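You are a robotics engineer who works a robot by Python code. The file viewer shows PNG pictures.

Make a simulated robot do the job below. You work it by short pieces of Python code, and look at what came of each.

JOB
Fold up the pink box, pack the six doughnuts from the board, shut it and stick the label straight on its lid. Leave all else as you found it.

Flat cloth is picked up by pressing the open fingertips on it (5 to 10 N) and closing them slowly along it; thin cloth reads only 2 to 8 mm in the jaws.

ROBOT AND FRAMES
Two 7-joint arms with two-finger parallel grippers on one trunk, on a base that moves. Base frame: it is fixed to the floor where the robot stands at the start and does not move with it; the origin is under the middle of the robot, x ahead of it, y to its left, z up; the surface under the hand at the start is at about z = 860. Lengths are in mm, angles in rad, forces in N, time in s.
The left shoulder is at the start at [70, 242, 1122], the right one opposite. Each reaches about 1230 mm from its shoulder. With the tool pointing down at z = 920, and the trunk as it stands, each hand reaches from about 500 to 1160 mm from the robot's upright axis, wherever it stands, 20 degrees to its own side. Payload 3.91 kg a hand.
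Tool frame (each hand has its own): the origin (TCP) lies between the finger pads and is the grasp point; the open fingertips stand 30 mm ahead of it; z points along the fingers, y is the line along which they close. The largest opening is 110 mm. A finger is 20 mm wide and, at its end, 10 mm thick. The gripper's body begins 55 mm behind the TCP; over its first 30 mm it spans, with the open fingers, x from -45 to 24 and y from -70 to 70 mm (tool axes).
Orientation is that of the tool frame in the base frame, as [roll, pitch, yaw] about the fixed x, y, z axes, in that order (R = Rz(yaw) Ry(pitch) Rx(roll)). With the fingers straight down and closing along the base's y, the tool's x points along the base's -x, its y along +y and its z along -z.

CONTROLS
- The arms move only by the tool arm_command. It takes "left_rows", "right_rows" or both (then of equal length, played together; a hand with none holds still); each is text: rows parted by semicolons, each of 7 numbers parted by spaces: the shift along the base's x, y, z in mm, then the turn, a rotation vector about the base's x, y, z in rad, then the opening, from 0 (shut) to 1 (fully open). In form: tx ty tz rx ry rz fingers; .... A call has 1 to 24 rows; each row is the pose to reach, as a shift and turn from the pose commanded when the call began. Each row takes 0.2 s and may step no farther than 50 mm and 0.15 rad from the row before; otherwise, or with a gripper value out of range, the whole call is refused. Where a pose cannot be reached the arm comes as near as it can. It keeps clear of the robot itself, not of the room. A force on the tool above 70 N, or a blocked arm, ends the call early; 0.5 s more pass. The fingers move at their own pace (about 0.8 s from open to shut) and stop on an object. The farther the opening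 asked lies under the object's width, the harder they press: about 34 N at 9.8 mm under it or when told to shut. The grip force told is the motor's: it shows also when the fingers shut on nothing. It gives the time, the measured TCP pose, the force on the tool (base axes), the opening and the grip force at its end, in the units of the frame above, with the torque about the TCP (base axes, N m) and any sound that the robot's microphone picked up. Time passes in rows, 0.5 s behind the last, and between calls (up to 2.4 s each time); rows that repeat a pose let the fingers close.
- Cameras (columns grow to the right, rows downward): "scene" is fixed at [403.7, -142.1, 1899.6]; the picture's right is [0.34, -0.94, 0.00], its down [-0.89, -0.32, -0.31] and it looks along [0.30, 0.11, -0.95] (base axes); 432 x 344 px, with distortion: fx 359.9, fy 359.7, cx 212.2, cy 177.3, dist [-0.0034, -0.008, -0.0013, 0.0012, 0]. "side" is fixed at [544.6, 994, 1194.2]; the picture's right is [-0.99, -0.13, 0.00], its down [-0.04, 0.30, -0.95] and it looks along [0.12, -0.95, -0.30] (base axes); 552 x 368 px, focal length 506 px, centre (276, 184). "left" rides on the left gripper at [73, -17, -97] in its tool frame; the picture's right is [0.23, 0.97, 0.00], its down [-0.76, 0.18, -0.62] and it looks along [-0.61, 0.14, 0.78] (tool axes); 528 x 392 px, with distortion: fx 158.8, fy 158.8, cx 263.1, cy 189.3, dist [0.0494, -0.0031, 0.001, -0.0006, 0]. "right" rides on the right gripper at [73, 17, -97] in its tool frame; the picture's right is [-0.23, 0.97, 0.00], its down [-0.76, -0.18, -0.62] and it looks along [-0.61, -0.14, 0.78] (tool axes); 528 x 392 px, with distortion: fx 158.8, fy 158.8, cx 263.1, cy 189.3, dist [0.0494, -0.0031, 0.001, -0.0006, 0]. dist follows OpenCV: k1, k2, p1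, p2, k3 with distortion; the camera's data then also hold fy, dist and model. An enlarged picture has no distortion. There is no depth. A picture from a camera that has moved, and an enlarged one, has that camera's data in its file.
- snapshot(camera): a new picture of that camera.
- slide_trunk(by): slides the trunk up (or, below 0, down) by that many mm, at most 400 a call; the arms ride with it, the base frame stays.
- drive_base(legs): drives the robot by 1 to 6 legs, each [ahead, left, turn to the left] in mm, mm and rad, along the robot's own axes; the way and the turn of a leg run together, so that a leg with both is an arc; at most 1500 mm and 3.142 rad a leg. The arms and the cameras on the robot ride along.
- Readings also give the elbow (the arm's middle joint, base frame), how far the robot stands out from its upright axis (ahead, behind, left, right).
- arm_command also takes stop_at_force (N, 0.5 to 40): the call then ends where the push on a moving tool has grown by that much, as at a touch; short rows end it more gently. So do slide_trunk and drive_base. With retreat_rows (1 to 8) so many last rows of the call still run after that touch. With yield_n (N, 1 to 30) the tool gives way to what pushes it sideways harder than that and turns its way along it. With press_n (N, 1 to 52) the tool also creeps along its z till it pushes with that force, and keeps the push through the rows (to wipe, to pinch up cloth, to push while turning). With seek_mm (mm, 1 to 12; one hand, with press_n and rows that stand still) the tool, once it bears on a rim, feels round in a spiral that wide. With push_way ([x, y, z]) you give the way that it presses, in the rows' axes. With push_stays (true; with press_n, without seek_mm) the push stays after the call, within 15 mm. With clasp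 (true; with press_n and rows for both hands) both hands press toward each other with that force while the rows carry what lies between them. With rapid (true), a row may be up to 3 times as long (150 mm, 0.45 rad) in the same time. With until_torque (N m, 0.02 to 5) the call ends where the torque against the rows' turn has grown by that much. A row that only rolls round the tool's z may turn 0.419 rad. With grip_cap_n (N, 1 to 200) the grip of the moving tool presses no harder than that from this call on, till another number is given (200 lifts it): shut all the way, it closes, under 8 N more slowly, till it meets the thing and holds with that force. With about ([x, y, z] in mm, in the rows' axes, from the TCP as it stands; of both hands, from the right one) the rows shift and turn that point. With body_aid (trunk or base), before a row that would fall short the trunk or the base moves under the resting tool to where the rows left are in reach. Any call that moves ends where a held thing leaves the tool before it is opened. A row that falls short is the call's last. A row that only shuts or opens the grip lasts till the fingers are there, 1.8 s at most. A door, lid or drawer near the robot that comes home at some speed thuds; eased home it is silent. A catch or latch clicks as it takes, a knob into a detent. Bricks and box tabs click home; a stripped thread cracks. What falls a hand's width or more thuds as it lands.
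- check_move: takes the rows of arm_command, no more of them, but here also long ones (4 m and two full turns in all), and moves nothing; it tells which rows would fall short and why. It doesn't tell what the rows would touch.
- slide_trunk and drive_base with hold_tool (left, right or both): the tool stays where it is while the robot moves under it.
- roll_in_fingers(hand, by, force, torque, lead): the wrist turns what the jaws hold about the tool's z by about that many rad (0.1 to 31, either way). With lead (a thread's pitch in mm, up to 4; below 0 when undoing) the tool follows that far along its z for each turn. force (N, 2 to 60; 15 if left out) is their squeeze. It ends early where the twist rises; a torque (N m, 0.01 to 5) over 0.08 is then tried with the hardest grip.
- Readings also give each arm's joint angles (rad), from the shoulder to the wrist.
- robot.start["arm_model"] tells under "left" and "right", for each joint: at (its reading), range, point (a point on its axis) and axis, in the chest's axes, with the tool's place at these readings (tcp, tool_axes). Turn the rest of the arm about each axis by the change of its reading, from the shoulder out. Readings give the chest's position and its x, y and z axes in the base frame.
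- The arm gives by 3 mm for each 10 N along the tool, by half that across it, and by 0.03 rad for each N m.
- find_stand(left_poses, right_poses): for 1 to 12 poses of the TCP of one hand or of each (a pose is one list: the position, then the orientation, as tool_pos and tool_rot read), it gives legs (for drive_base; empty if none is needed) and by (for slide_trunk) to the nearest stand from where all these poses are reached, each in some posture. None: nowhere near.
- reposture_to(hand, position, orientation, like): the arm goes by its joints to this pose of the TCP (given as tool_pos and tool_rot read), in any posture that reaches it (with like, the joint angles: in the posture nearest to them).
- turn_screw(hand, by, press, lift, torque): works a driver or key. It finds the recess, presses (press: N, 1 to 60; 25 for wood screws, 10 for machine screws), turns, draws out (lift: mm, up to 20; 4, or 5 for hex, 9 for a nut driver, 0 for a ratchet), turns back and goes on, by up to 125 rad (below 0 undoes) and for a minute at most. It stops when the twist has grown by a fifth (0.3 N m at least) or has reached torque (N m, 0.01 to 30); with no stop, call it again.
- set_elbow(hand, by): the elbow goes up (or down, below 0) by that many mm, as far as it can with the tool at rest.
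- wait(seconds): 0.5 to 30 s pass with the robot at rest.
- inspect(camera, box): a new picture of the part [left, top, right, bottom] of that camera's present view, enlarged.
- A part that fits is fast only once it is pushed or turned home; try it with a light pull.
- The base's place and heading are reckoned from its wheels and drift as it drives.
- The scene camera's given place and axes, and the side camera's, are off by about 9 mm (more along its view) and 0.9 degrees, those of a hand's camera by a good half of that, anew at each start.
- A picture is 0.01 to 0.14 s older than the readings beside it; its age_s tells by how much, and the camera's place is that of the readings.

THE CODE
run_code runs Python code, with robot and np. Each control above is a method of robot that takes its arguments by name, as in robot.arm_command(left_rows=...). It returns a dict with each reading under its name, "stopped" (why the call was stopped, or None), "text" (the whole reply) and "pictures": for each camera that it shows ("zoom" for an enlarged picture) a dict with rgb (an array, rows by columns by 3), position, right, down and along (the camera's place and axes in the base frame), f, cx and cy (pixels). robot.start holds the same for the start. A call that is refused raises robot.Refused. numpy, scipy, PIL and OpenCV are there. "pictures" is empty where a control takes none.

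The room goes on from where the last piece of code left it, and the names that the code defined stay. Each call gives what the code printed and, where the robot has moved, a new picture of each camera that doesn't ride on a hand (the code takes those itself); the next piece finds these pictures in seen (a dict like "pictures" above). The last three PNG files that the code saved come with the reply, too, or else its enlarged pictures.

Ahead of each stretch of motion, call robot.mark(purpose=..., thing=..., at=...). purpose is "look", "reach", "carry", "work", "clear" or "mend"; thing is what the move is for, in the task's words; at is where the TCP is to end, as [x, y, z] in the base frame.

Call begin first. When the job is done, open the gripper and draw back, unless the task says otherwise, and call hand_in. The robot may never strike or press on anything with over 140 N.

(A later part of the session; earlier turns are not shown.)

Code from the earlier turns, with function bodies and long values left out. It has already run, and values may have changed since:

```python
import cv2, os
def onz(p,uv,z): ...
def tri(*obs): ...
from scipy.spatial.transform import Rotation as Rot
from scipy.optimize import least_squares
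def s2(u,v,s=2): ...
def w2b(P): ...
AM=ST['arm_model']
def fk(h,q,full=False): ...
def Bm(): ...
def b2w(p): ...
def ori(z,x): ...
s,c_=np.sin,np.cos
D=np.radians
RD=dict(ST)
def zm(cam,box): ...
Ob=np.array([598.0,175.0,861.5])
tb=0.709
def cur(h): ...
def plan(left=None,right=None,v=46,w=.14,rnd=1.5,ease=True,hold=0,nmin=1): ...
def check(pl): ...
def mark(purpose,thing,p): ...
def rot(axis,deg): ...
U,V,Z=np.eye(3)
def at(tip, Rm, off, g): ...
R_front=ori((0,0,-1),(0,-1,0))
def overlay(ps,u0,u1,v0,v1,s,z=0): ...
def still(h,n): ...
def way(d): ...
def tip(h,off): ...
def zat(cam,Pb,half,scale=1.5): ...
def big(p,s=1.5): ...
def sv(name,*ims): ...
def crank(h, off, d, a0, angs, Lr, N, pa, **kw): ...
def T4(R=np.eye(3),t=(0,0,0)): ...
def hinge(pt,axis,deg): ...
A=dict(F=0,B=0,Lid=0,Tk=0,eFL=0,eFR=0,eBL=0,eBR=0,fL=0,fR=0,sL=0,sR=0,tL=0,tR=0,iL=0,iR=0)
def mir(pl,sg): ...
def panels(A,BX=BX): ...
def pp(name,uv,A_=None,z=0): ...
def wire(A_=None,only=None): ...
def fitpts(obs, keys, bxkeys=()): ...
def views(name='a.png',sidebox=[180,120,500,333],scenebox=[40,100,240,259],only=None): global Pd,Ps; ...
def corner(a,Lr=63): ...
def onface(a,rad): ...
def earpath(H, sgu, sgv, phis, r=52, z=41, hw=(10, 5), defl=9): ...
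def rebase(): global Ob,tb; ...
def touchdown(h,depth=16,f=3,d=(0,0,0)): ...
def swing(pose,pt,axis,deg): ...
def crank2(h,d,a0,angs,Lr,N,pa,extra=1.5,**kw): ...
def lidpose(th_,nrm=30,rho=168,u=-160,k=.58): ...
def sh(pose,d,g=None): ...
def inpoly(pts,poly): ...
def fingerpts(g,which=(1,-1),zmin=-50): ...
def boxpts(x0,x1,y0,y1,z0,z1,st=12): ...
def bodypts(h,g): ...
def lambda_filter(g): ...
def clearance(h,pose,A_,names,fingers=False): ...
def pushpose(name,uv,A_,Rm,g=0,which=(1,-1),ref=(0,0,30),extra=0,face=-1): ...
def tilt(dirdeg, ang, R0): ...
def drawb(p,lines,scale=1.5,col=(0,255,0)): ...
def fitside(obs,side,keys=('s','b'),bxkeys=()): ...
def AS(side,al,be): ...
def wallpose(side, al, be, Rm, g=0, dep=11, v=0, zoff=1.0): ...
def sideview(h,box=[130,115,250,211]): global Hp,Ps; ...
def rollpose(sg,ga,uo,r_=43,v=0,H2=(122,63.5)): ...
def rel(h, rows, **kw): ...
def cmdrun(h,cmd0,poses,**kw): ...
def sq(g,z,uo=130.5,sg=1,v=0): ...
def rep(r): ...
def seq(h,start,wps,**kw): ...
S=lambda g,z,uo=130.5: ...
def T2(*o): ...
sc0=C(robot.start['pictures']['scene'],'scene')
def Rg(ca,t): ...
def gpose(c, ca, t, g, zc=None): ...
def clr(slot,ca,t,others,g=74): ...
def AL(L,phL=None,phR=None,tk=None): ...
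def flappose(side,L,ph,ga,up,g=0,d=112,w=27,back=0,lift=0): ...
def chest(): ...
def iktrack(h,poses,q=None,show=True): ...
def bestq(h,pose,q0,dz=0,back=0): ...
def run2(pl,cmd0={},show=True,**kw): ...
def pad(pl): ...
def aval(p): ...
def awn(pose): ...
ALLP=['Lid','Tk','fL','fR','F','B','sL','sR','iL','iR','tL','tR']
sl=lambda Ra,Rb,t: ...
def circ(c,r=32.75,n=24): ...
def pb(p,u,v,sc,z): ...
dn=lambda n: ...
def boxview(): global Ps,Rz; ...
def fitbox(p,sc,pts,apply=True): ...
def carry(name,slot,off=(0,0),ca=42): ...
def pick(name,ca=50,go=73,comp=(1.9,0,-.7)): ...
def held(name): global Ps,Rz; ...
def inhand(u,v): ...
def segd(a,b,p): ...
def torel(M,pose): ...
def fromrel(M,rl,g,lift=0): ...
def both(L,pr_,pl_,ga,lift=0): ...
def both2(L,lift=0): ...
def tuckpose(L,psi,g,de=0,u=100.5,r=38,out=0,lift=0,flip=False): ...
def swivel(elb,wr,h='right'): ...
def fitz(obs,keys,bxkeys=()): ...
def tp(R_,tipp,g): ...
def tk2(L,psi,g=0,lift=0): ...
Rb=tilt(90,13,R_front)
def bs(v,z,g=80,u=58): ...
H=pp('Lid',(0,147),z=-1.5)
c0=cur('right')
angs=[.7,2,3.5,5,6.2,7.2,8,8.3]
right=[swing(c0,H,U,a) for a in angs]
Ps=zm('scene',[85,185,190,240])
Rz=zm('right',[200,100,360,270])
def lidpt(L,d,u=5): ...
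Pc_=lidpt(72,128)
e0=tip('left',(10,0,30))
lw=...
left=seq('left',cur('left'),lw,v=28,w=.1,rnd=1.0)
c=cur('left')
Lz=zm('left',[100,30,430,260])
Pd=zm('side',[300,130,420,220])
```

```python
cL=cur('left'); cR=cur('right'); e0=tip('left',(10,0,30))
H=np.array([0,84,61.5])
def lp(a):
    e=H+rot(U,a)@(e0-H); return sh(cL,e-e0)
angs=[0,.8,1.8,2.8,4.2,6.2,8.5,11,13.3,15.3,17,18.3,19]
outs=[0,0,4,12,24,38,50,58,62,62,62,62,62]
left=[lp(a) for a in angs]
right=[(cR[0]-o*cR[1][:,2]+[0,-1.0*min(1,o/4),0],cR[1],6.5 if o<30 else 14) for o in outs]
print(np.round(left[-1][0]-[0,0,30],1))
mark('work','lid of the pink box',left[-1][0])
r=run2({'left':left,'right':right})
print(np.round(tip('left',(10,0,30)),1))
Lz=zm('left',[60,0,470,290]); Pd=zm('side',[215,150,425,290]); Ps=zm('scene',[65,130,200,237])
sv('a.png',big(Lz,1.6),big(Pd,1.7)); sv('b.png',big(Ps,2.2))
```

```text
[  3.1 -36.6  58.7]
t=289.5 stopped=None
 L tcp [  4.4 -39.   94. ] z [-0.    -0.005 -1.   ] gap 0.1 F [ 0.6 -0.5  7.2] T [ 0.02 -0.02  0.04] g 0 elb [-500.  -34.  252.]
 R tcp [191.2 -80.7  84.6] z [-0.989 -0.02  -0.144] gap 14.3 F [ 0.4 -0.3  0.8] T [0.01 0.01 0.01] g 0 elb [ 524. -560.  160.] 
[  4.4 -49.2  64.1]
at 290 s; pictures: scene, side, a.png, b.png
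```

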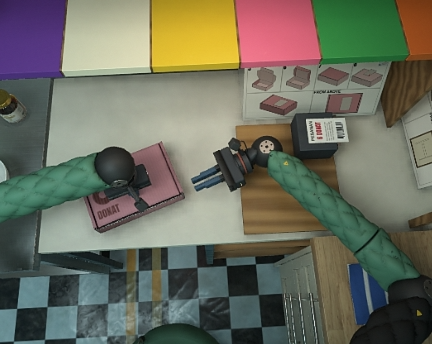

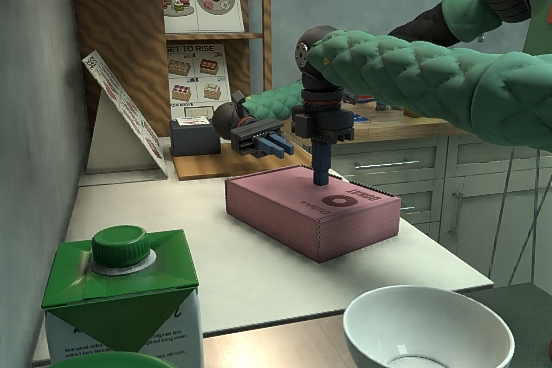

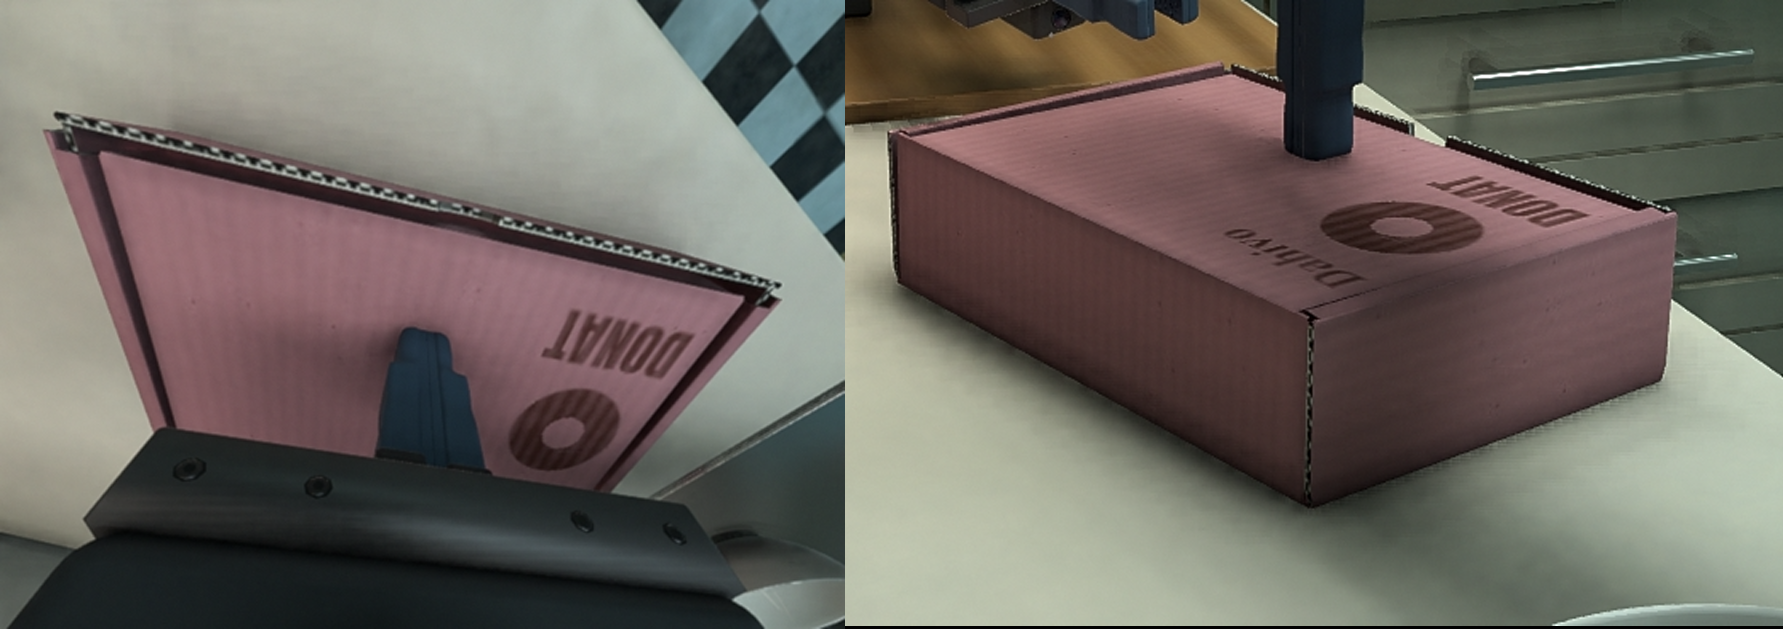

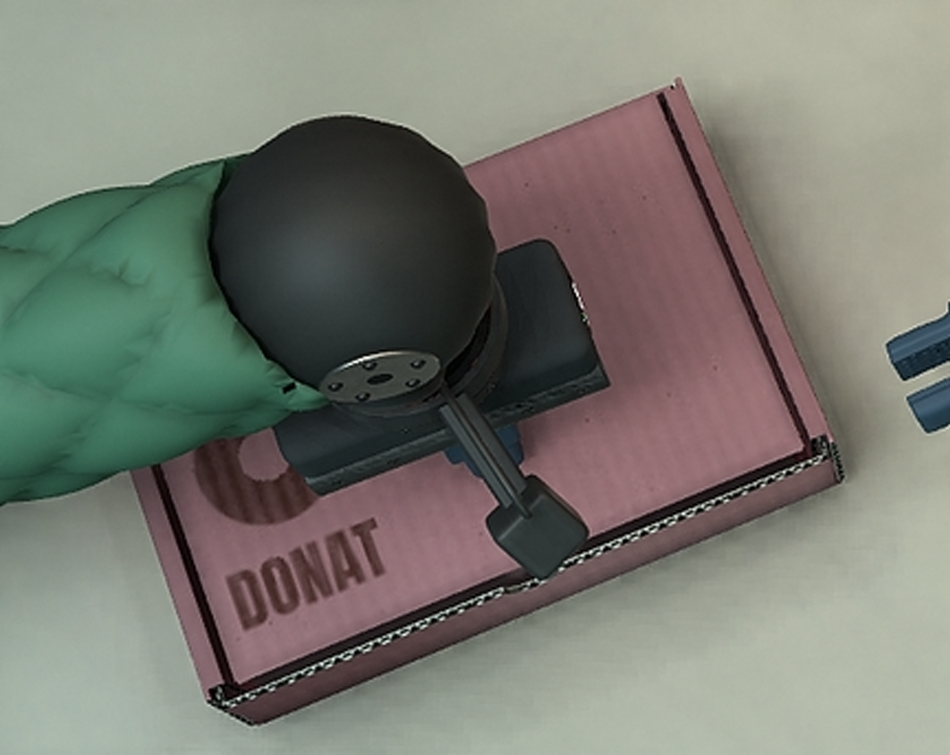

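```python
Pz=zm('scene',[288,102,360,160]); Pq=zm('side',[160,100,250,160])
sv('a.png',big(Pz,2.1),big(Pq,1.7))
Pk1=zm('scene',[300,62,385,125]); Pk2=zm('scene',[242,62,327,125])
sv('b.png',big(Pk2,2.1),big(Pk1,2.1))
```

```text
at 290 s; pictures: a.png, b.png
```

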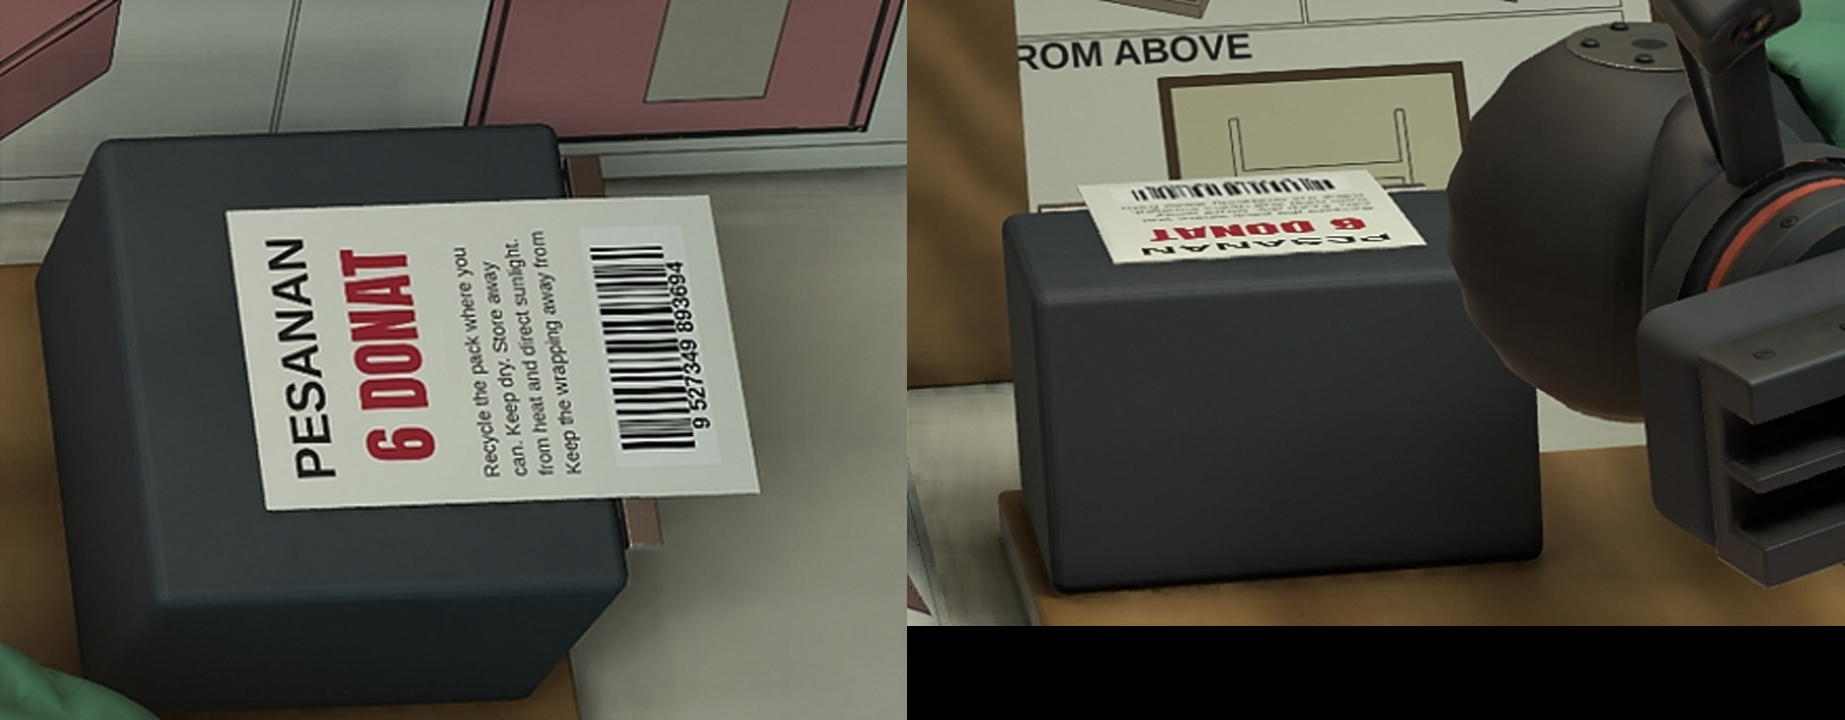

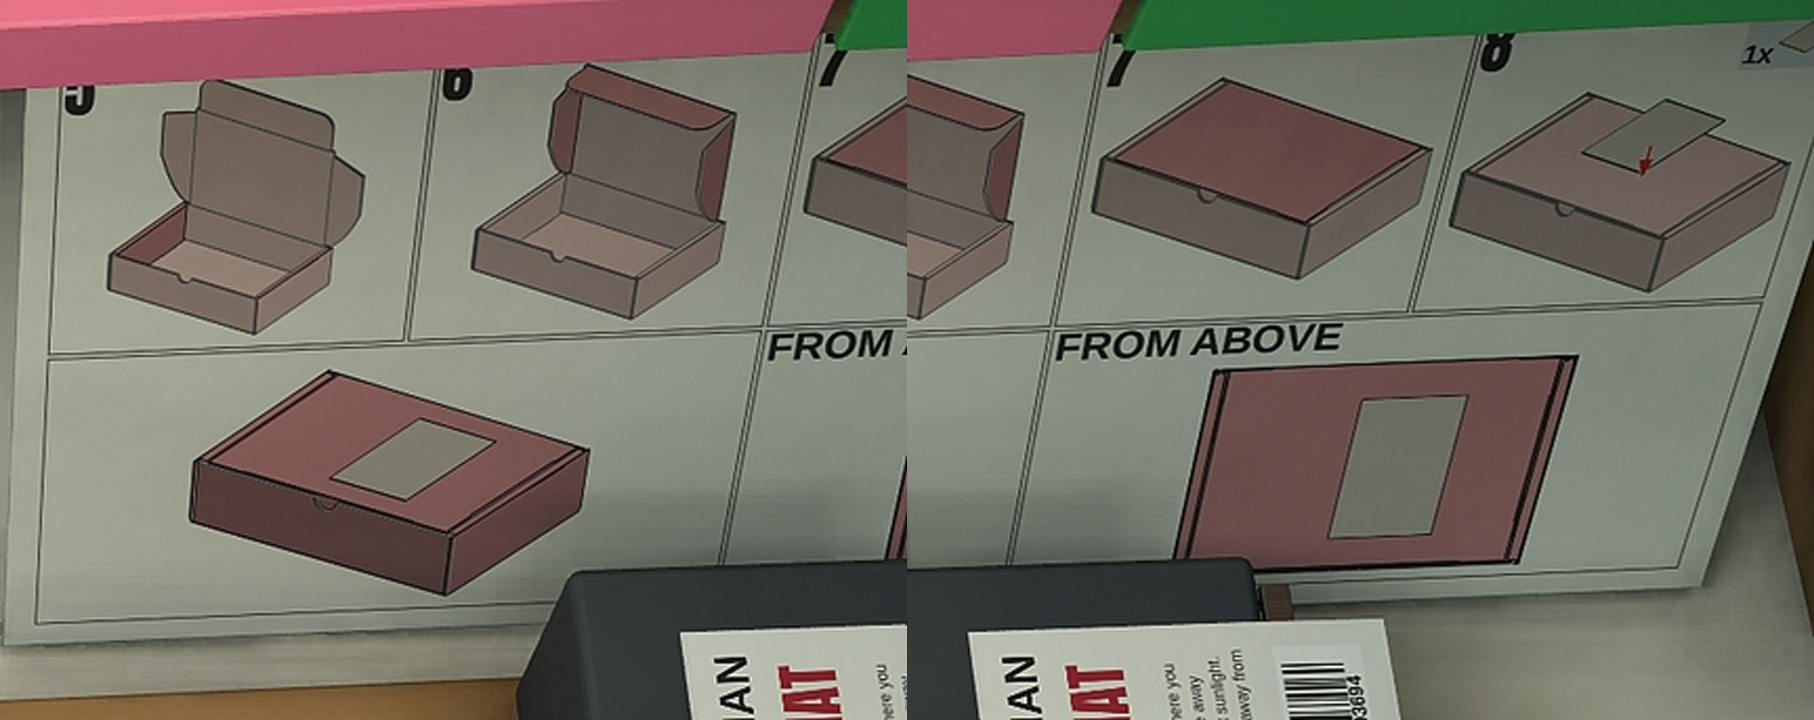

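```python
Hm=cv2.getPerspectiveTransform(np.float32([(1213,371),(1578,355),(1519,563),(1171,574)]),np.float32([(-129.5,85.5),(129.5,85.5),(129.5,-85.5),(-129.5,-85.5)]))
print('card label',np.round(cv2.perspectiveTransform(np.float32([[(1363,400),(1468,395),(1431,534),(1329,539)]]),Hm)[0],1))
LC=[]
for a,b in [((226,211),(1114,263)),((266,511),(1427,244)),((760,492),(1367,170)),((709,195),(1078,184))]:
    X,e=tri((Pz,s2(*a,2.1)),(Pq,s2(b[0]-907,b[1],1.7))); LC.append(X); print(np.round(X,1),np.round(w2b(X),1),np.round(e,1))
zl_=np.mean([x[2] for x in LC])
LC=np.array([onz(Pz,s2(*a,2.1),zl_) for a in [(226,211),(266,511),(760,492),(709,195)]])
print('sides',[round(float(np.linalg.norm(LC[i]-LC[(i+1)%4])),1) for i in range(4)])
ax=(LC[0]+LC[1]-LC[2]-LC[3]); ax/=np.linalg.norm(ax); lat=np.cross(Z,ax); E0=(LC[2]+LC[3])/2
print('axis heading',np.degrees(np.arctan2(ax[1],ax[0])),'E0',np.round(E0,1),np.round(w2b(E0),1),'box heading',np.degrees(tb))
def lf(P): d=P-E0; return np.round([d@ax,d@lat,d[2]],1)
for n,q,dz in [('pr back right',(556,128),-1),('pr front right',(627,578),-1),('pr front left',(160,603),-1),('pr back left',(100,143),-1)]:
    print(n,lf(onz(Pz,s2(*q,2.1),zl_+dz)))
for dz in(-10,-20,-30,-40): print('lip',dz,lf(onz(Pz,s2(600,156,2.1),zl_+dz)),lf(onz(Pz,s2(663,545,2.1),zl_+dz)),lf(onz(Pz,s2(630,547,2.1),zl_+dz)))
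for n,px,z in [('card foot R',(372.5,115),-2),('shelf side panel foot',(389,125),-2),('white card foot',(412,170),-2),('white card foot2',(427,186),-2),('post',(411,228),-2)]:
    print(n,lf(onz(sc0,px,Ob[2]+z)))
Pw=zm('scene',[330,60,432,250]); sv('a.png',big(Pw,2.5))
```

```text
card label [[-15.5  56.6]
 [ 59.2  57.1]
 [ 58.8 -58. ]
 [-16.  -59.3]]
[ 946.1 -223.9  946. ] [534.5 -17.   84.5] [0.3 0.3]
[ 875.9 -253.1  945.9] [508.8 -88.5  84.4] [0.2 0.2]
[ 920.1 -358.4  944.8] [ 616.5 -126.7   83.3] [0.6 0.6]
[ 989.8 -329.2  945.5] [641.8 -55.5  84. ] [0.4 0.4]
sides [76.3, 113.9, 75.8, 113.9]
axis heading 112.5916233315354 E0 [ 955.3 -343.7  945.5] [629.3 -90.8  84. ] box heading 42.310314239100045
pr back right [ 33.  -57.3  -1. ]
pr front right [33.3 57.5 -1. ]
pr front left [140.6  59.4  -1. ]
pr back left [141.1 -57.5  -1. ]
lip -10 [ 20.  -54.2 -10. ] [ 20.2  46.  -10. ] [ 27.9  46.2 -10. ]
lip -20 [ 15.9 -59.3 -20. ] [ 16.1  41.9 -20. ] [ 23.9  42.1 -20. ]
lip -30 [ 11.8 -64.4 -30. ] [ 12.   37.8 -30. ] [ 19.9  38.  -30. ]
lip -40 [  7.7 -69.6 -40. ] [  7.9  33.7 -40. ] [ 15.8  33.9 -40. ]
card foot R [-128.   -86.9  -86. ]
shelf side panel foot [-173.9  -49.9  -86. ]
white card foot [-214.8  102.4  -86. ]
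white card foot2 [-249.1  154.5  -86. ]
post [-174.5  277.8  -86. ]
at 290 s; pictures: a.png
```

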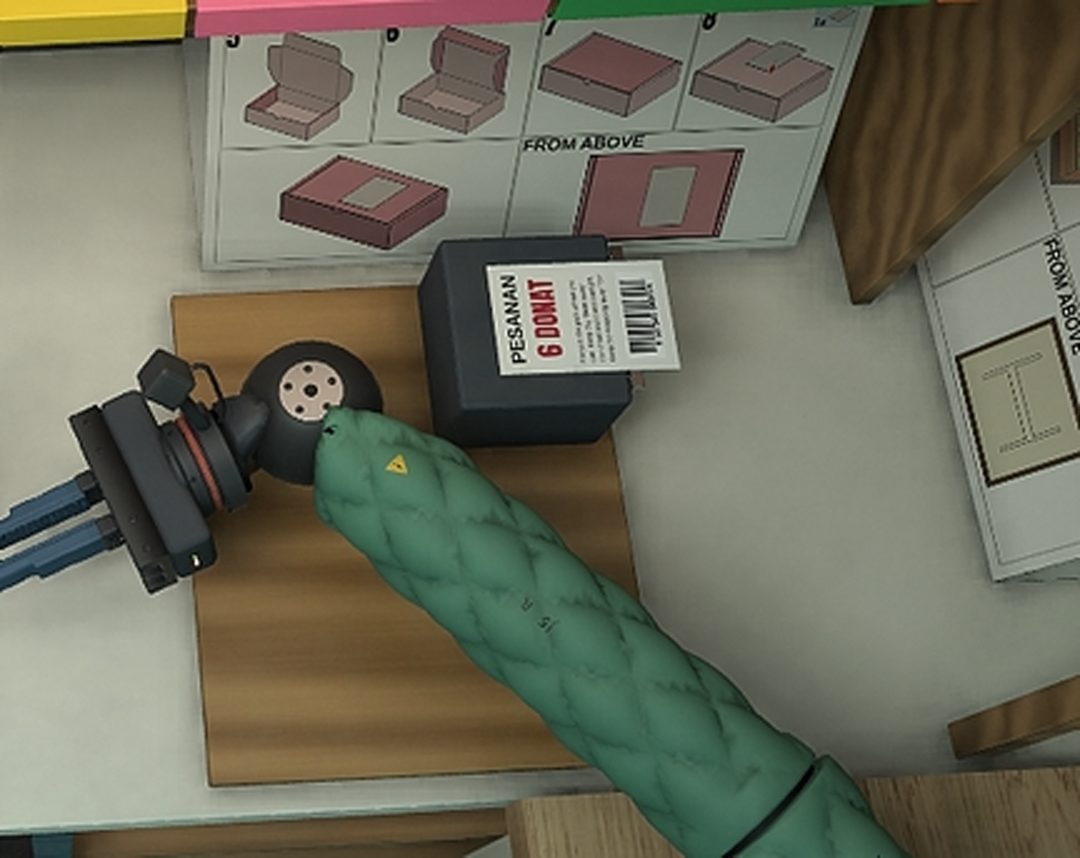

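```python
axb=Bm().T@ax; latb=Bm().T@lat; E0b=w2b(E0); ML0=np.eye(4); ML0[:3,:3]=np.stack([axb,latb,Z],1); ML0[:3,3]=E0b
def lgrip(dg,flip,tipxy,g,back=0):
    # grip in the label frame (x toward the text's top, y to its left edge)
    z=np.array([c_(D(dg)),-s(D(dg)),0]); x=np.cross(Z,z)*(1 if flip else -1)
    p,R,_=at(np.r_[tipxy,0]-back*z,ori(z,x),(0,0,30),g); return (p,R)
def Mplace(tl,u=21.5,v=-1,zl=63,mode='long',upright=True,tl2=0):
    R0=np.stack([V,-U,Z],1) if upright else np.stack([-V,U,Z],1)
    piv=np.array([57,-38,0.]) if mode=='long' else np.array([114,-38,0.])
    R=R0@rot(np.array([1.,0,0]),tl)@rot(np.array([0,1.,0]),tl2)
    M=np.eye(4); M[:3,:3]=R; M[:3,3]=np.array([u,v,zl])+R0@(piv-[57,0,0])-R@piv; return M
def allq(h,pose,n=14,seed=0):
    rs_=np.random.default_rng(seed); rg=np.array(AM[h]['range']); c,Rc=chest(); p,R,g=pose; P=Rc.T@(b2w(p)-c); Rm=Rc.T@Bm()@R
    out=[]
    S=w2b(c+Rc@fk(h,np.zeros(7),True)[2][1])
    for sw in(60,80,100,120):
        for br in(1,-1):
            best=None
            for j5 in(-2,0,2):
                for j7 in(-2,2):
                    def rs(q):
                        p_,r_,pts,_=fk(h,q,True); el=w2b(c+Rc@pts[3]); wr=w2b(c+Rc@pts[5])
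                        a=(wr-S)/np.linalg.norm(wr-S); e=el-S; e=e-a*(e@a); d0=-Z+a*a[2]; d0/=np.linalg.norm(d0); d1=np.cross(d0,a)*(1 if h=='right' else -1)
                        if d1[0]*(1 if h=='right' else -1)<0: d1=-d1
                        return np.r_[(P-p_)/100,Rot.from_matrix(Rm@r_.T).as_rotvec(),np.arctan2(e@d1,e@d0)-D(sw)]
                    so=least_squares(rs,[1.1,.9,-1.3,1.9,j5,br*1.0,j7],max_nfev=40); q=so.x.copy()
                    if so.cost>1e-5: continue
                    q[4:]=(q[4:]+np.pi)%(2*np.pi)-np.pi
                    if np.sign(q[5])!=br: q[5]*=-1; q[4]+=np.pi; q[6]+=np.pi; q[4:]=(q[4:]+np.pi)%(2*np.pi)-np.pi
                    best=q; break
                if best is not None: break
            if best is not None and br==1:
                out.append((sw,best,w2b(c+Rc@fk(h,best,True)[2][3])))
            break
    return out
print(RD['right_joint angles'])
for dg in(60,75,90):
    gr=lgrip(dg,False,(13,20),0)
    print('dg',dg)
    for sw,q,el in allq('right',fromrel(ML0,gr,0))[1:3]: print('  pick',sw,np.round(q,2),np.round(el),lf(b2w(el)))
    for tl in(12,30,45):
        for sw,q,el in allq('right',fromrel(Mplace(tl),gr,0))[1:4]: print('  place',tl,sw,np.round(q,2),np.round(el))
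```

```text
[0.646, 0.983, -0.887, 1.758, -0.62, 1.215, -1.424]
dg 60
  pick 80 [ 2.88  2.01 -3.08  1.68 -0.06  0.38 -0.42] [ 531. -799.  176.] [-147.   700.1   92.1]
  pick 100 [-0.18  1.38 -0.25  1.67  0.73  0.48 -1.03] [ 578. -773.  289.] [-181.7  659.2  205.2]
  place 12 80 [ 1.14  0.32 -1.74  1.98  3.06  2.46 -2.64] [ 306. -233.  181.]
  place 12 100 [ 1.42  0.24 -2.03  1.98 -2.7   2.4  -2.19] [ 278. -174.  308.]
  place 12 120 [ 1.66  0.08 -2.27  1.98 -2.3   2.22 -1.86] [ 206. -139.  428.]
  place 30 80 [ 1.2   0.38 -1.66  2.08 -2.89  2.33 -2.35] [ 337. -236.  214.]
  place 30 100 [ 1.5   0.31 -1.96  2.08 -2.49  2.19 -1.98] [ 316. -185.  352.]
  place 30 120 [ 1.76  0.17 -2.22  2.08 -2.21  1.97 -1.73] [ 249. -158.  482.]
  place 45 80 [ 1.23  0.46 -1.59  2.15 -2.68  2.17 -2.17] [ 375. -252.  238.]
  place 45 100 [ 1.55  0.41 -1.92  2.15 -2.39  1.98 -1.87] [ 360. -209.  384.]
  place 45 120 [ 1.83  0.27 -2.2   2.15 -2.18  1.74 -1.66] [ 297. -186.  520.]
dg 75
  pick 80 [-12.88   1.12  12.64   1.8    1.18   0.14  -1.66] [ 525. -813.  172.] [-145.6  714.7   87.9]
  pick 100 [ 2.88  1.76 -3.35  1.8   1.57  0.42 -1.86] [ 576. -780.  290.] [-182.8  667.   206.2]
  place 12 80 [ 1.16  0.26 -1.71  1.86 -2.98  2.62 -2.49] [ 278. -215.  187.]
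  place 12 100 [ 1.42  0.19 -1.99  1.86 -2.39  2.48 -2.02] [ 253. -163.  311.]
  place 12 120 [ 1.65  0.05 -2.24  1.86 -2.02  2.25 -1.78] [ 188. -134.  428.]
  place 30 80 [ 1.22  0.33 -1.63  1.96 -2.6   2.45 -2.2 ] [ 312. -216.  224.]
  place 30 100 [ 1.51  0.27 -1.93  1.96 -2.2   2.25 -1.89] [ 294. -174.  359.]
  place 30 120 [ 1.76  0.14 -2.19  1.96 -1.93  1.98 -1.72] [ 232. -153.  485.]
  place 45 80 [ 1.26  0.41 -1.56  2.04 -2.4   2.27 -2.07] [ 352. -231.  250.]
  place 45 100 [ 1.57  0.37 -1.88  2.04 -2.1   2.03 -1.84] [ 340. -196.  392.]
  place 45 120 [ 1.84  0.24 -2.16  2.04 -1.89  1.75 -1.71] [ 282. -180.  526.]
dg 90
  pick 80 [-0.28  1.12 -0.    1.89  2.32  0.41 -2.8 ] [ 526. -806.  169.] [-143.9  707.7   84.9]
  pick 100 [-3.25  1.75  2.76  1.89  2.19  0.64 -2.43] [ 579. -766.  290.] [-181.   652.8  206.2]
  place 12 80 [ 1.17  0.22 -1.68  1.73 -2.66  2.73 -2.25] [ 257. -203.  193.]
  place 12 100 [ 1.42  0.16 -1.96  1.73 -2.09  2.54 -1.84] [ 237. -157.  311.]
  place 12 120 [ 1.64  0.03 -2.22  1.73 -1.76  2.28 -1.7 ] [ 177. -131.  423.]
  place 30 80 [ 1.24  0.29 -1.6   1.83 -2.3   2.54 -2.03] [ 293. -203.  230.]
  place 30 100 [ 1.51  0.24 -1.9   1.83 -1.94  2.29 -1.8 ] [ 278. -166.  359.]
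  place 30 120 [ 1.75  0.12 -2.17  1.83 -1.69  2.01 -1.72] [ 221. -148.  481.]
  place 45 80 [ 1.28  0.37 -1.54  1.91 -2.13  2.34 -1.96] [ 333. -216.  258.]
  place 45 100 [ 1.57  0.33 -1.86  1.91 -1.85  2.07 -1.82] [ 324. -187.  394.]
  place 45 120 [ 1.83  0.22 -2.14  1.91 -1.64  1.78 -1.76] [ 270. -174.  521.]
at 290 s; pictures: none, as the robot has not moved
```

```python
RLb=ori(-Z,axb)
PG=E0b+9*axb
GL=(PG+[0,0,30-3.5],RLb,96)
cR=cur('right'); cL=cur('left')
rw=[(cR[0]+[55,0,32],sl(cR[1],RLb,.22),30),(np.array([430,-88,160.]),sl(cR[1],RLb,.8),80),(GL[0]+[-30,0,45],RLb,96),sh(GL,(0,0,26))]
lw=[sh(cL,(0,0,30),0),(np.array([-90,-45,160.]),R_front,0),(np.array([-215,-55,185.]),R_front,0)]
pl=plan(left=lw,right=rw,v=36,w=.13,rnd=1.5)
for b in pl['right'][::2]+[pl['right'][-1]]:
    P=np.vstack([bodypts('right',b[2]),fingerpts(b[2])])@b[1].T+b[0]; Q=(P-E0b)@ML0[:3,:3]
    dd=np.linalg.norm(np.maximum(np.maximum(np.array([0,-58,-90])-Q,Q-np.array([141,58,0])),0),axis=1).min()
    print(np.round(b[0]),round(dd),round(awn(b)),round(P[:,2].min()))
rc=check(pl); iktrack('right',pl['right'][::4]+[pl['right'][-1]]);
```

```text
[202. -81.  91.] 55 248 59
[248. -81. 115.] 82 178 89
[302. -83. 130.] 103 123 98
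[358. -85. 143.] 99 78 108
[415. -87. 156.] 75 43 121
[481. -88. 159.] 41 32 125
[551. -88. 157.] 41 31 125
[610. -88. 143.] 29 44 113
[621. -88. 137.] 23 50 107
16 rows: every row is in reach
[ 0.71  1.01 -0.95  1.75 -0.64  1.2  -1.4 ] err 0 0.00 marg 0.76 elb [ 541. -552.  179.] wrist [388. -78. 130.] a 680
[ 1.    1.16 -1.13  1.79 -0.97  1.26 -1.15] err 0 0.00 marg 0.72 elb [ 581. -568.  284.] wrist [446. -87. 254.] a 692
[ 1.31  1.23 -1.38  1.79 -1.33  1.41 -1.  ] err 0 0.00 marg 0.59 elb [ 594. -579.  355.] wrist [481. -92. 334.] a 699
[ 1.46  1.26 -1.54  1.64 -1.54  1.49 -1.1 ] err 0 0.00 marg 0.52 elb [ 597. -587.  383.] wrist [564. -89. 346.] a 730
[ 1.46  1.25 -1.57  1.52 -1.61  1.46 -1.2 ] err 0 0.00 marg 0.54 elb [ 597. -585.  381.] wrist [621. -88. 327.] a 750
at 290 s; pictures: scene, side
```

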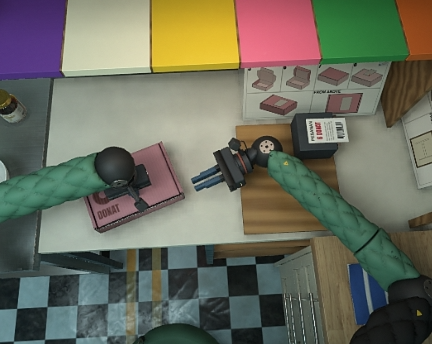

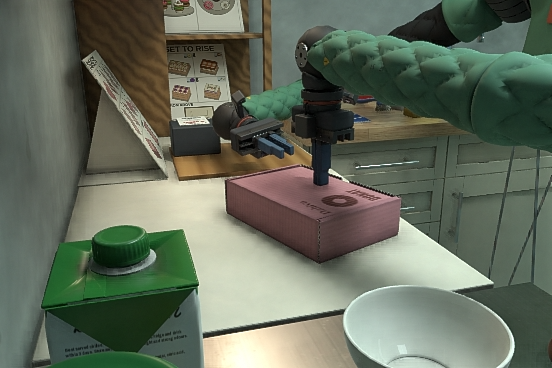

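```python
mark('reach','label',pl['right'][-1][0])
r=run2(pl,cmd0={'left':sh(cL,(0,0,-2.2))})
print(np.round(pl['right'][-1][0],1))
Rz=zm('right',[110,0,420,290]); Pd=zm('side',[215,150,425,290]); Pq=zm('side',[160,85,250,145]); Ps=zm('scene',[65,130,200,237])
LCb=[w2b(x) for x in LC]
sv('a.png',drawb(Rz,[LCb+LCb[:1]],1.8),big(Pq,1.5)); sv('b.png',big(Ps,2.2),big(Pd,1.7))
```

```text
t=293.7 stopped=None
 L tcp [-215.   -53.1  181.9] z [-0.002 -0.007 -1.   ] gap 0.1 F [0.9 0.3 0.1] T [0.   0.   0.02] g 0 elb [-716. -100.  316.]
 R tcp [621.8 -86.9 136.2] z [-0.001 -0.003 -1.   ] gap 96.4 F [0.3 0.2 0.3] T [-0.02 -0.02  0.01] g 0 elb [ 588. -594.  329.] 
[620.8 -87.7 136.5]
at 294 s; pictures: scene, side, a.png, b.png
```

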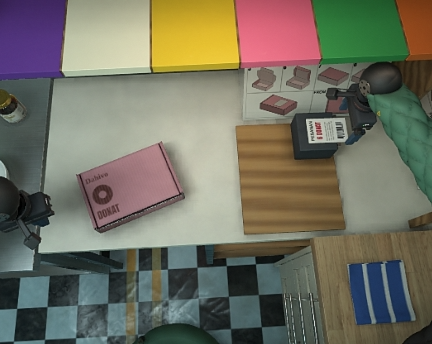

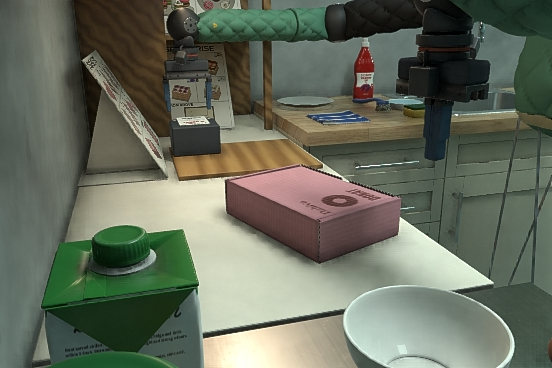

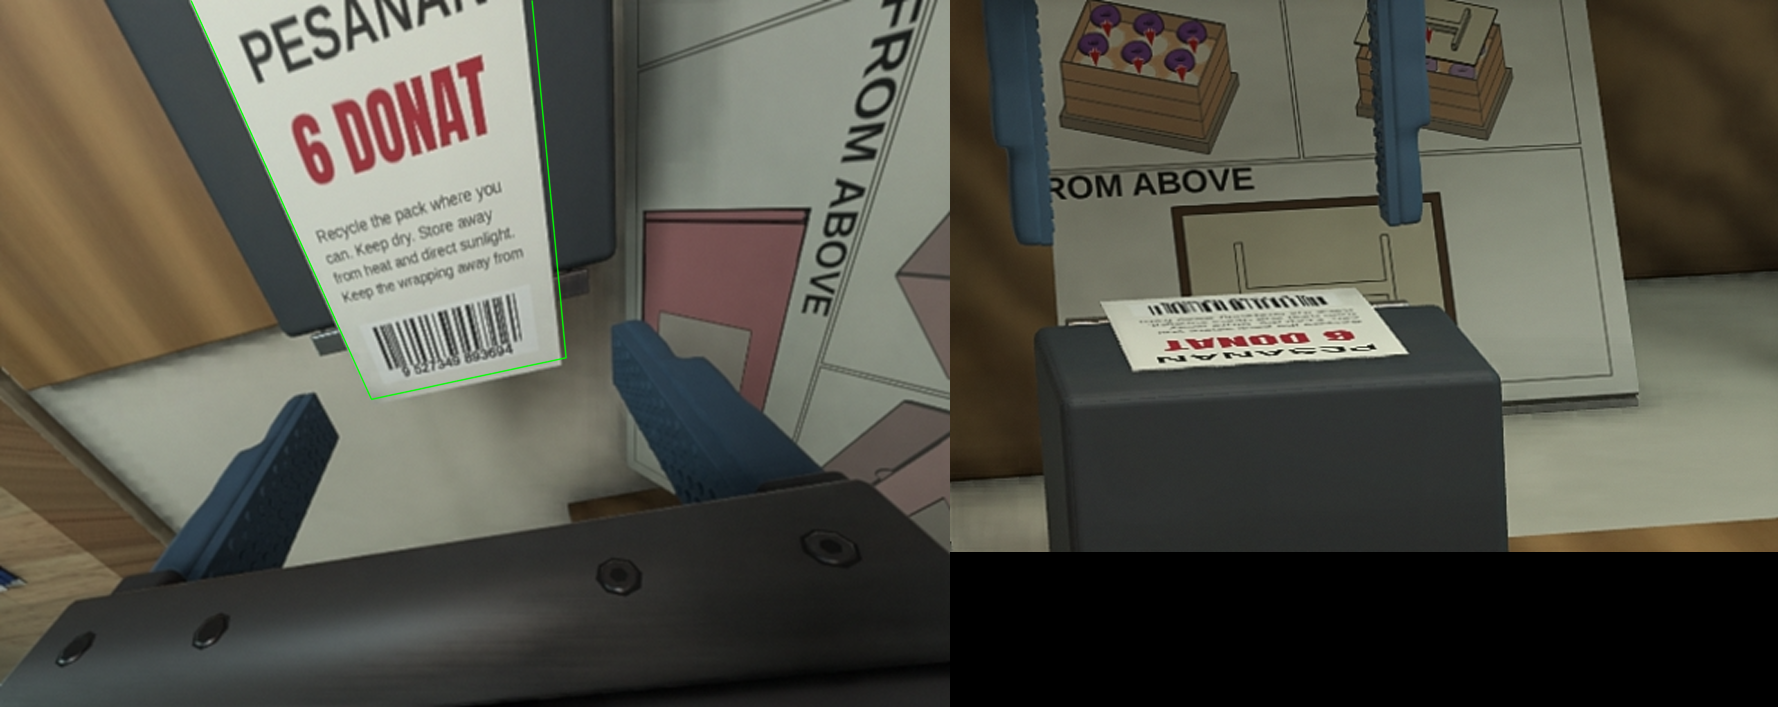

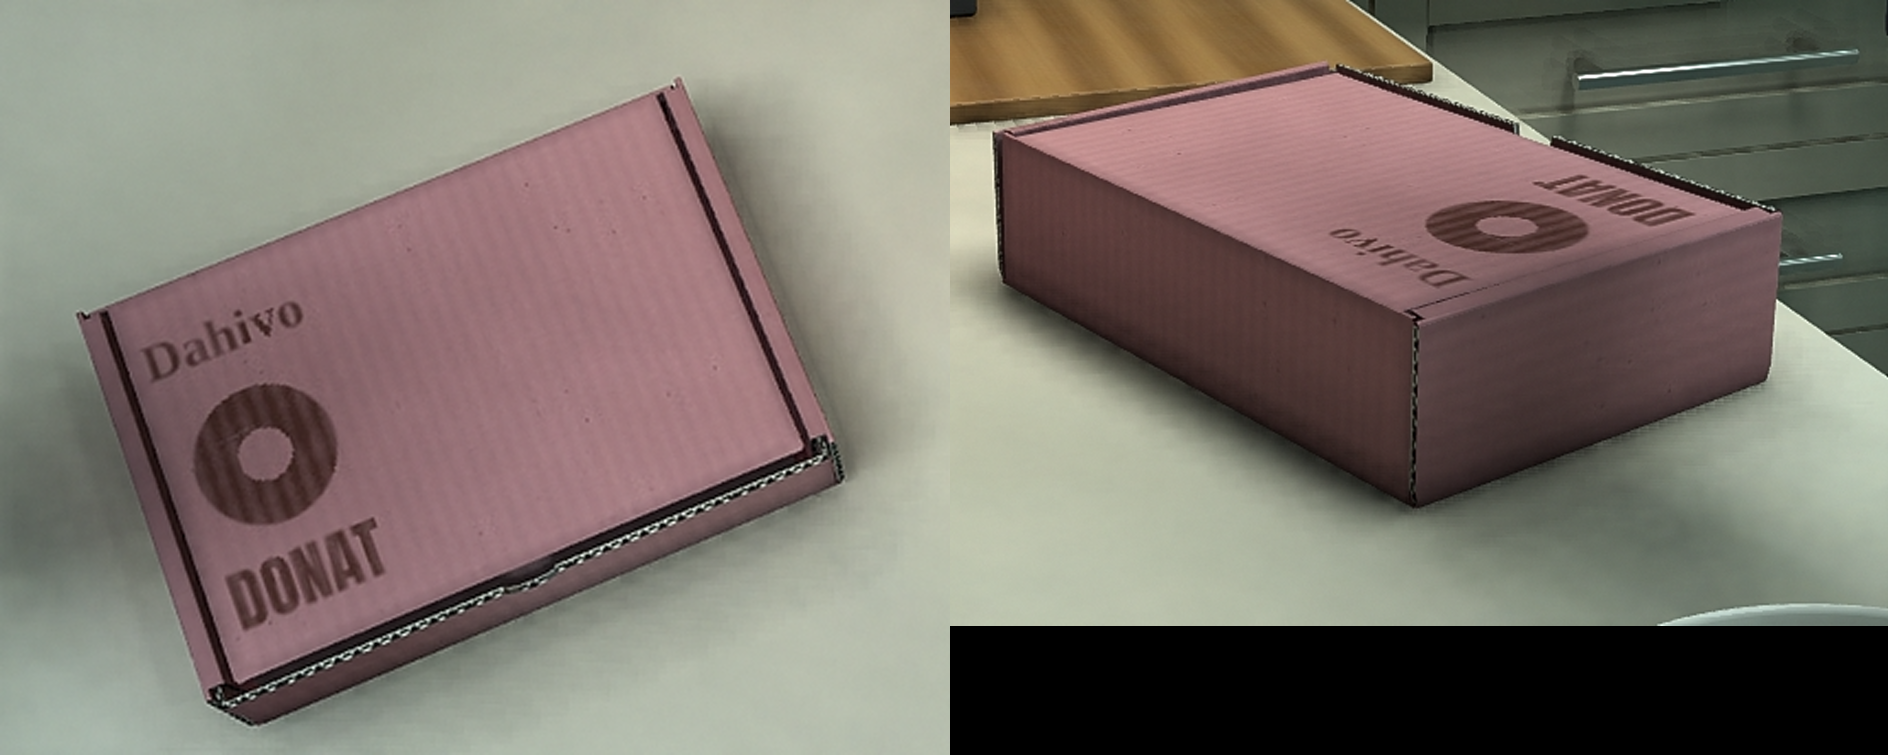

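```python
cR=cur('right'); tgt=(cR[0]+2.3*latb+[0,0,-26.6]+.5*axb,RLb,88)
right=seq('right',cR,[tgt],v=9)+[sh(tgt,(0,0,0),81),sh(tgt,(0,0,0),73.5)]
mark('reach','label',tgt[0])
r=run2({'right':right},grip_cap_n=6)
print(np.round(tgt[0],1),r['right_gripper_force'])
Rz=zm('right',[130,60,400,290]); Pq=zm('side',[165,98,225,138])
sv('a.png',big(Rz,1.8),big(Pq,1.7))
```

```text
t=296.1 stopped=None
 L tcp [-214.8  -52.9  181.7] z [-0.002 -0.008 -1.   ] gap 0.1 F [ 0.   0.  -0.2] T [-0.01 -0.04 -0.02] g 0 elb [-716. -100.  316.]
 R tcp [621.2 -90.6 111. ] z [-0.    -0.001 -1.   ] gap 76.1 F [1.3 1.3 0.6] T [ 0.06 -0.03  0.11] g 6 elb [ 584. -600.  325.] 
[620.5 -88.9 109.6] 5.8
at 296 s; pictures: scene, side, a.png
```

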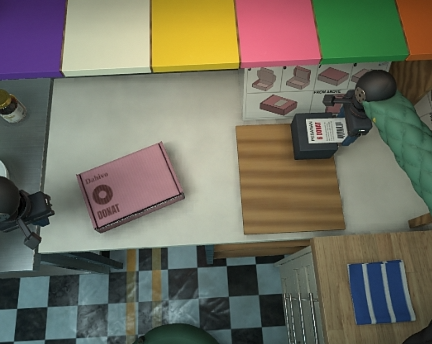

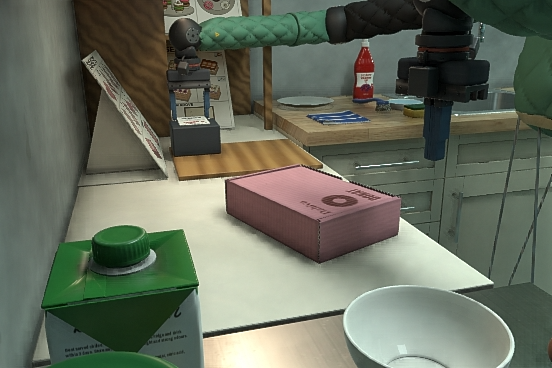

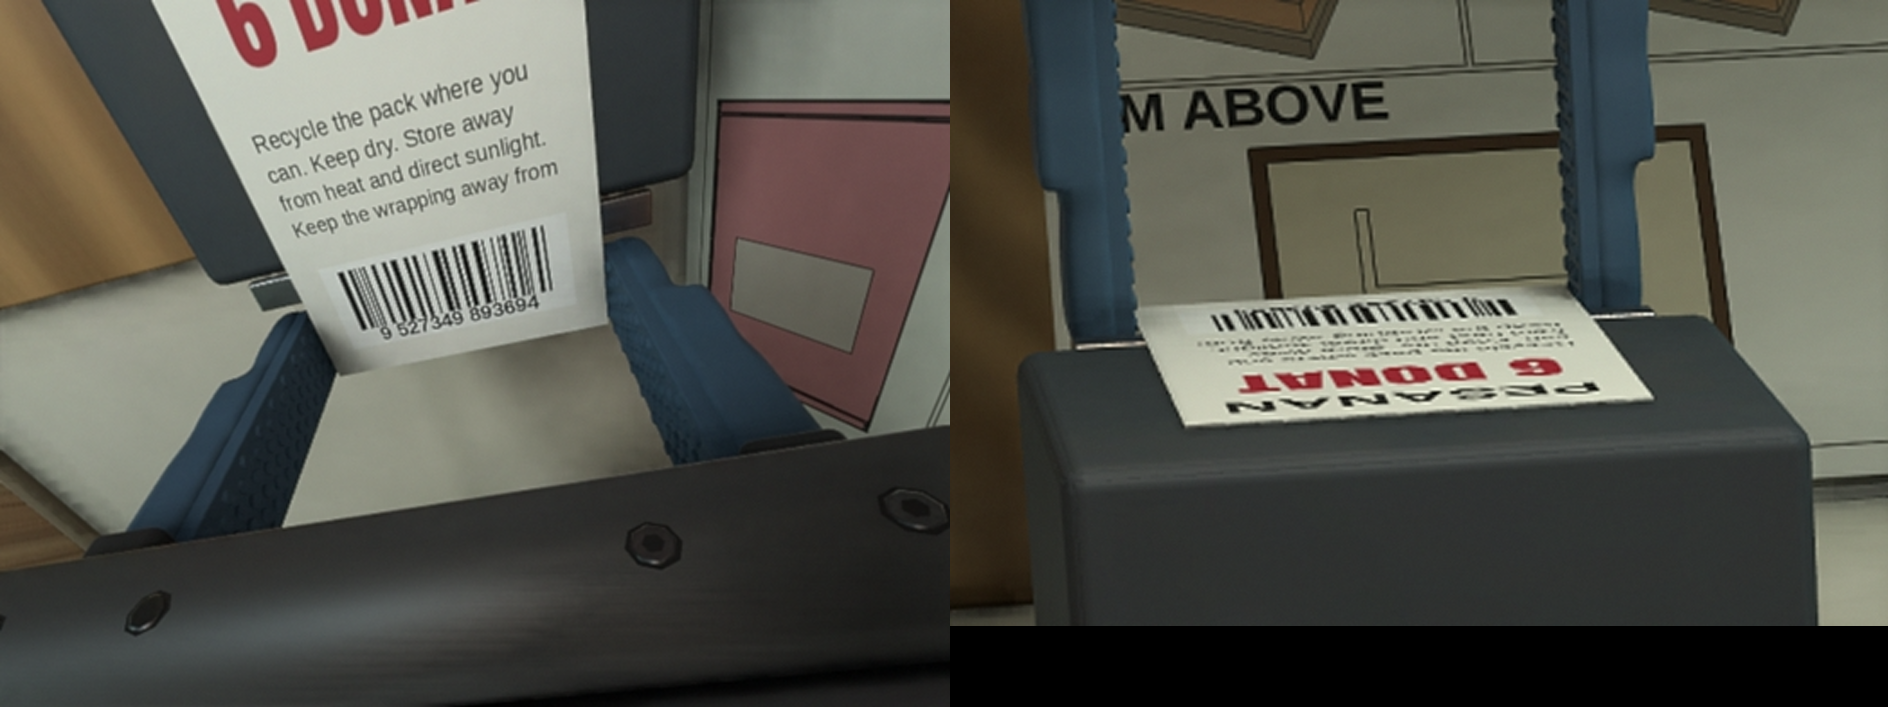

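```python
mark('carry','label',cur('right')[0]+[0,0,12])
r=rel('right',[((0,0,1.5),73.5),((0,0,4),73.5),((0,0,8),73.5),((0,0,12),73.5),((0,0,14),73.5)])
print(r['right_gripper_force'])
Rz=zm('right',[130,0,400,290]); Pq=zm('side',[165,95,225,135])
sv('a.png',big(Rz,1.8),big(Pq,1.7))
```

```text
t=297.7 stopped=stopped in row 5 (right hand): the held thing left the tool; the commanded pose is now the measured one
 L tcp [-214.9  -53.2  182. ] z [-0.002 -0.007 -1.   ] gap 0.1 F [ 1.1  0.2 -0.1] T [0.01 0.02 0.03] g 0 elb [-716. -100.  316.]
 R tcp [621.1 -89.2 122.8] z [-0.006 -0.002 -1.   ] gap 73.6 F [ 0.4 -0.9 -1.1] T [0.01 0.01 0.06] g 0 elb [ 586. -598.  328.] 
0.0
at 298 s; pictures: scene, side, a.png
```

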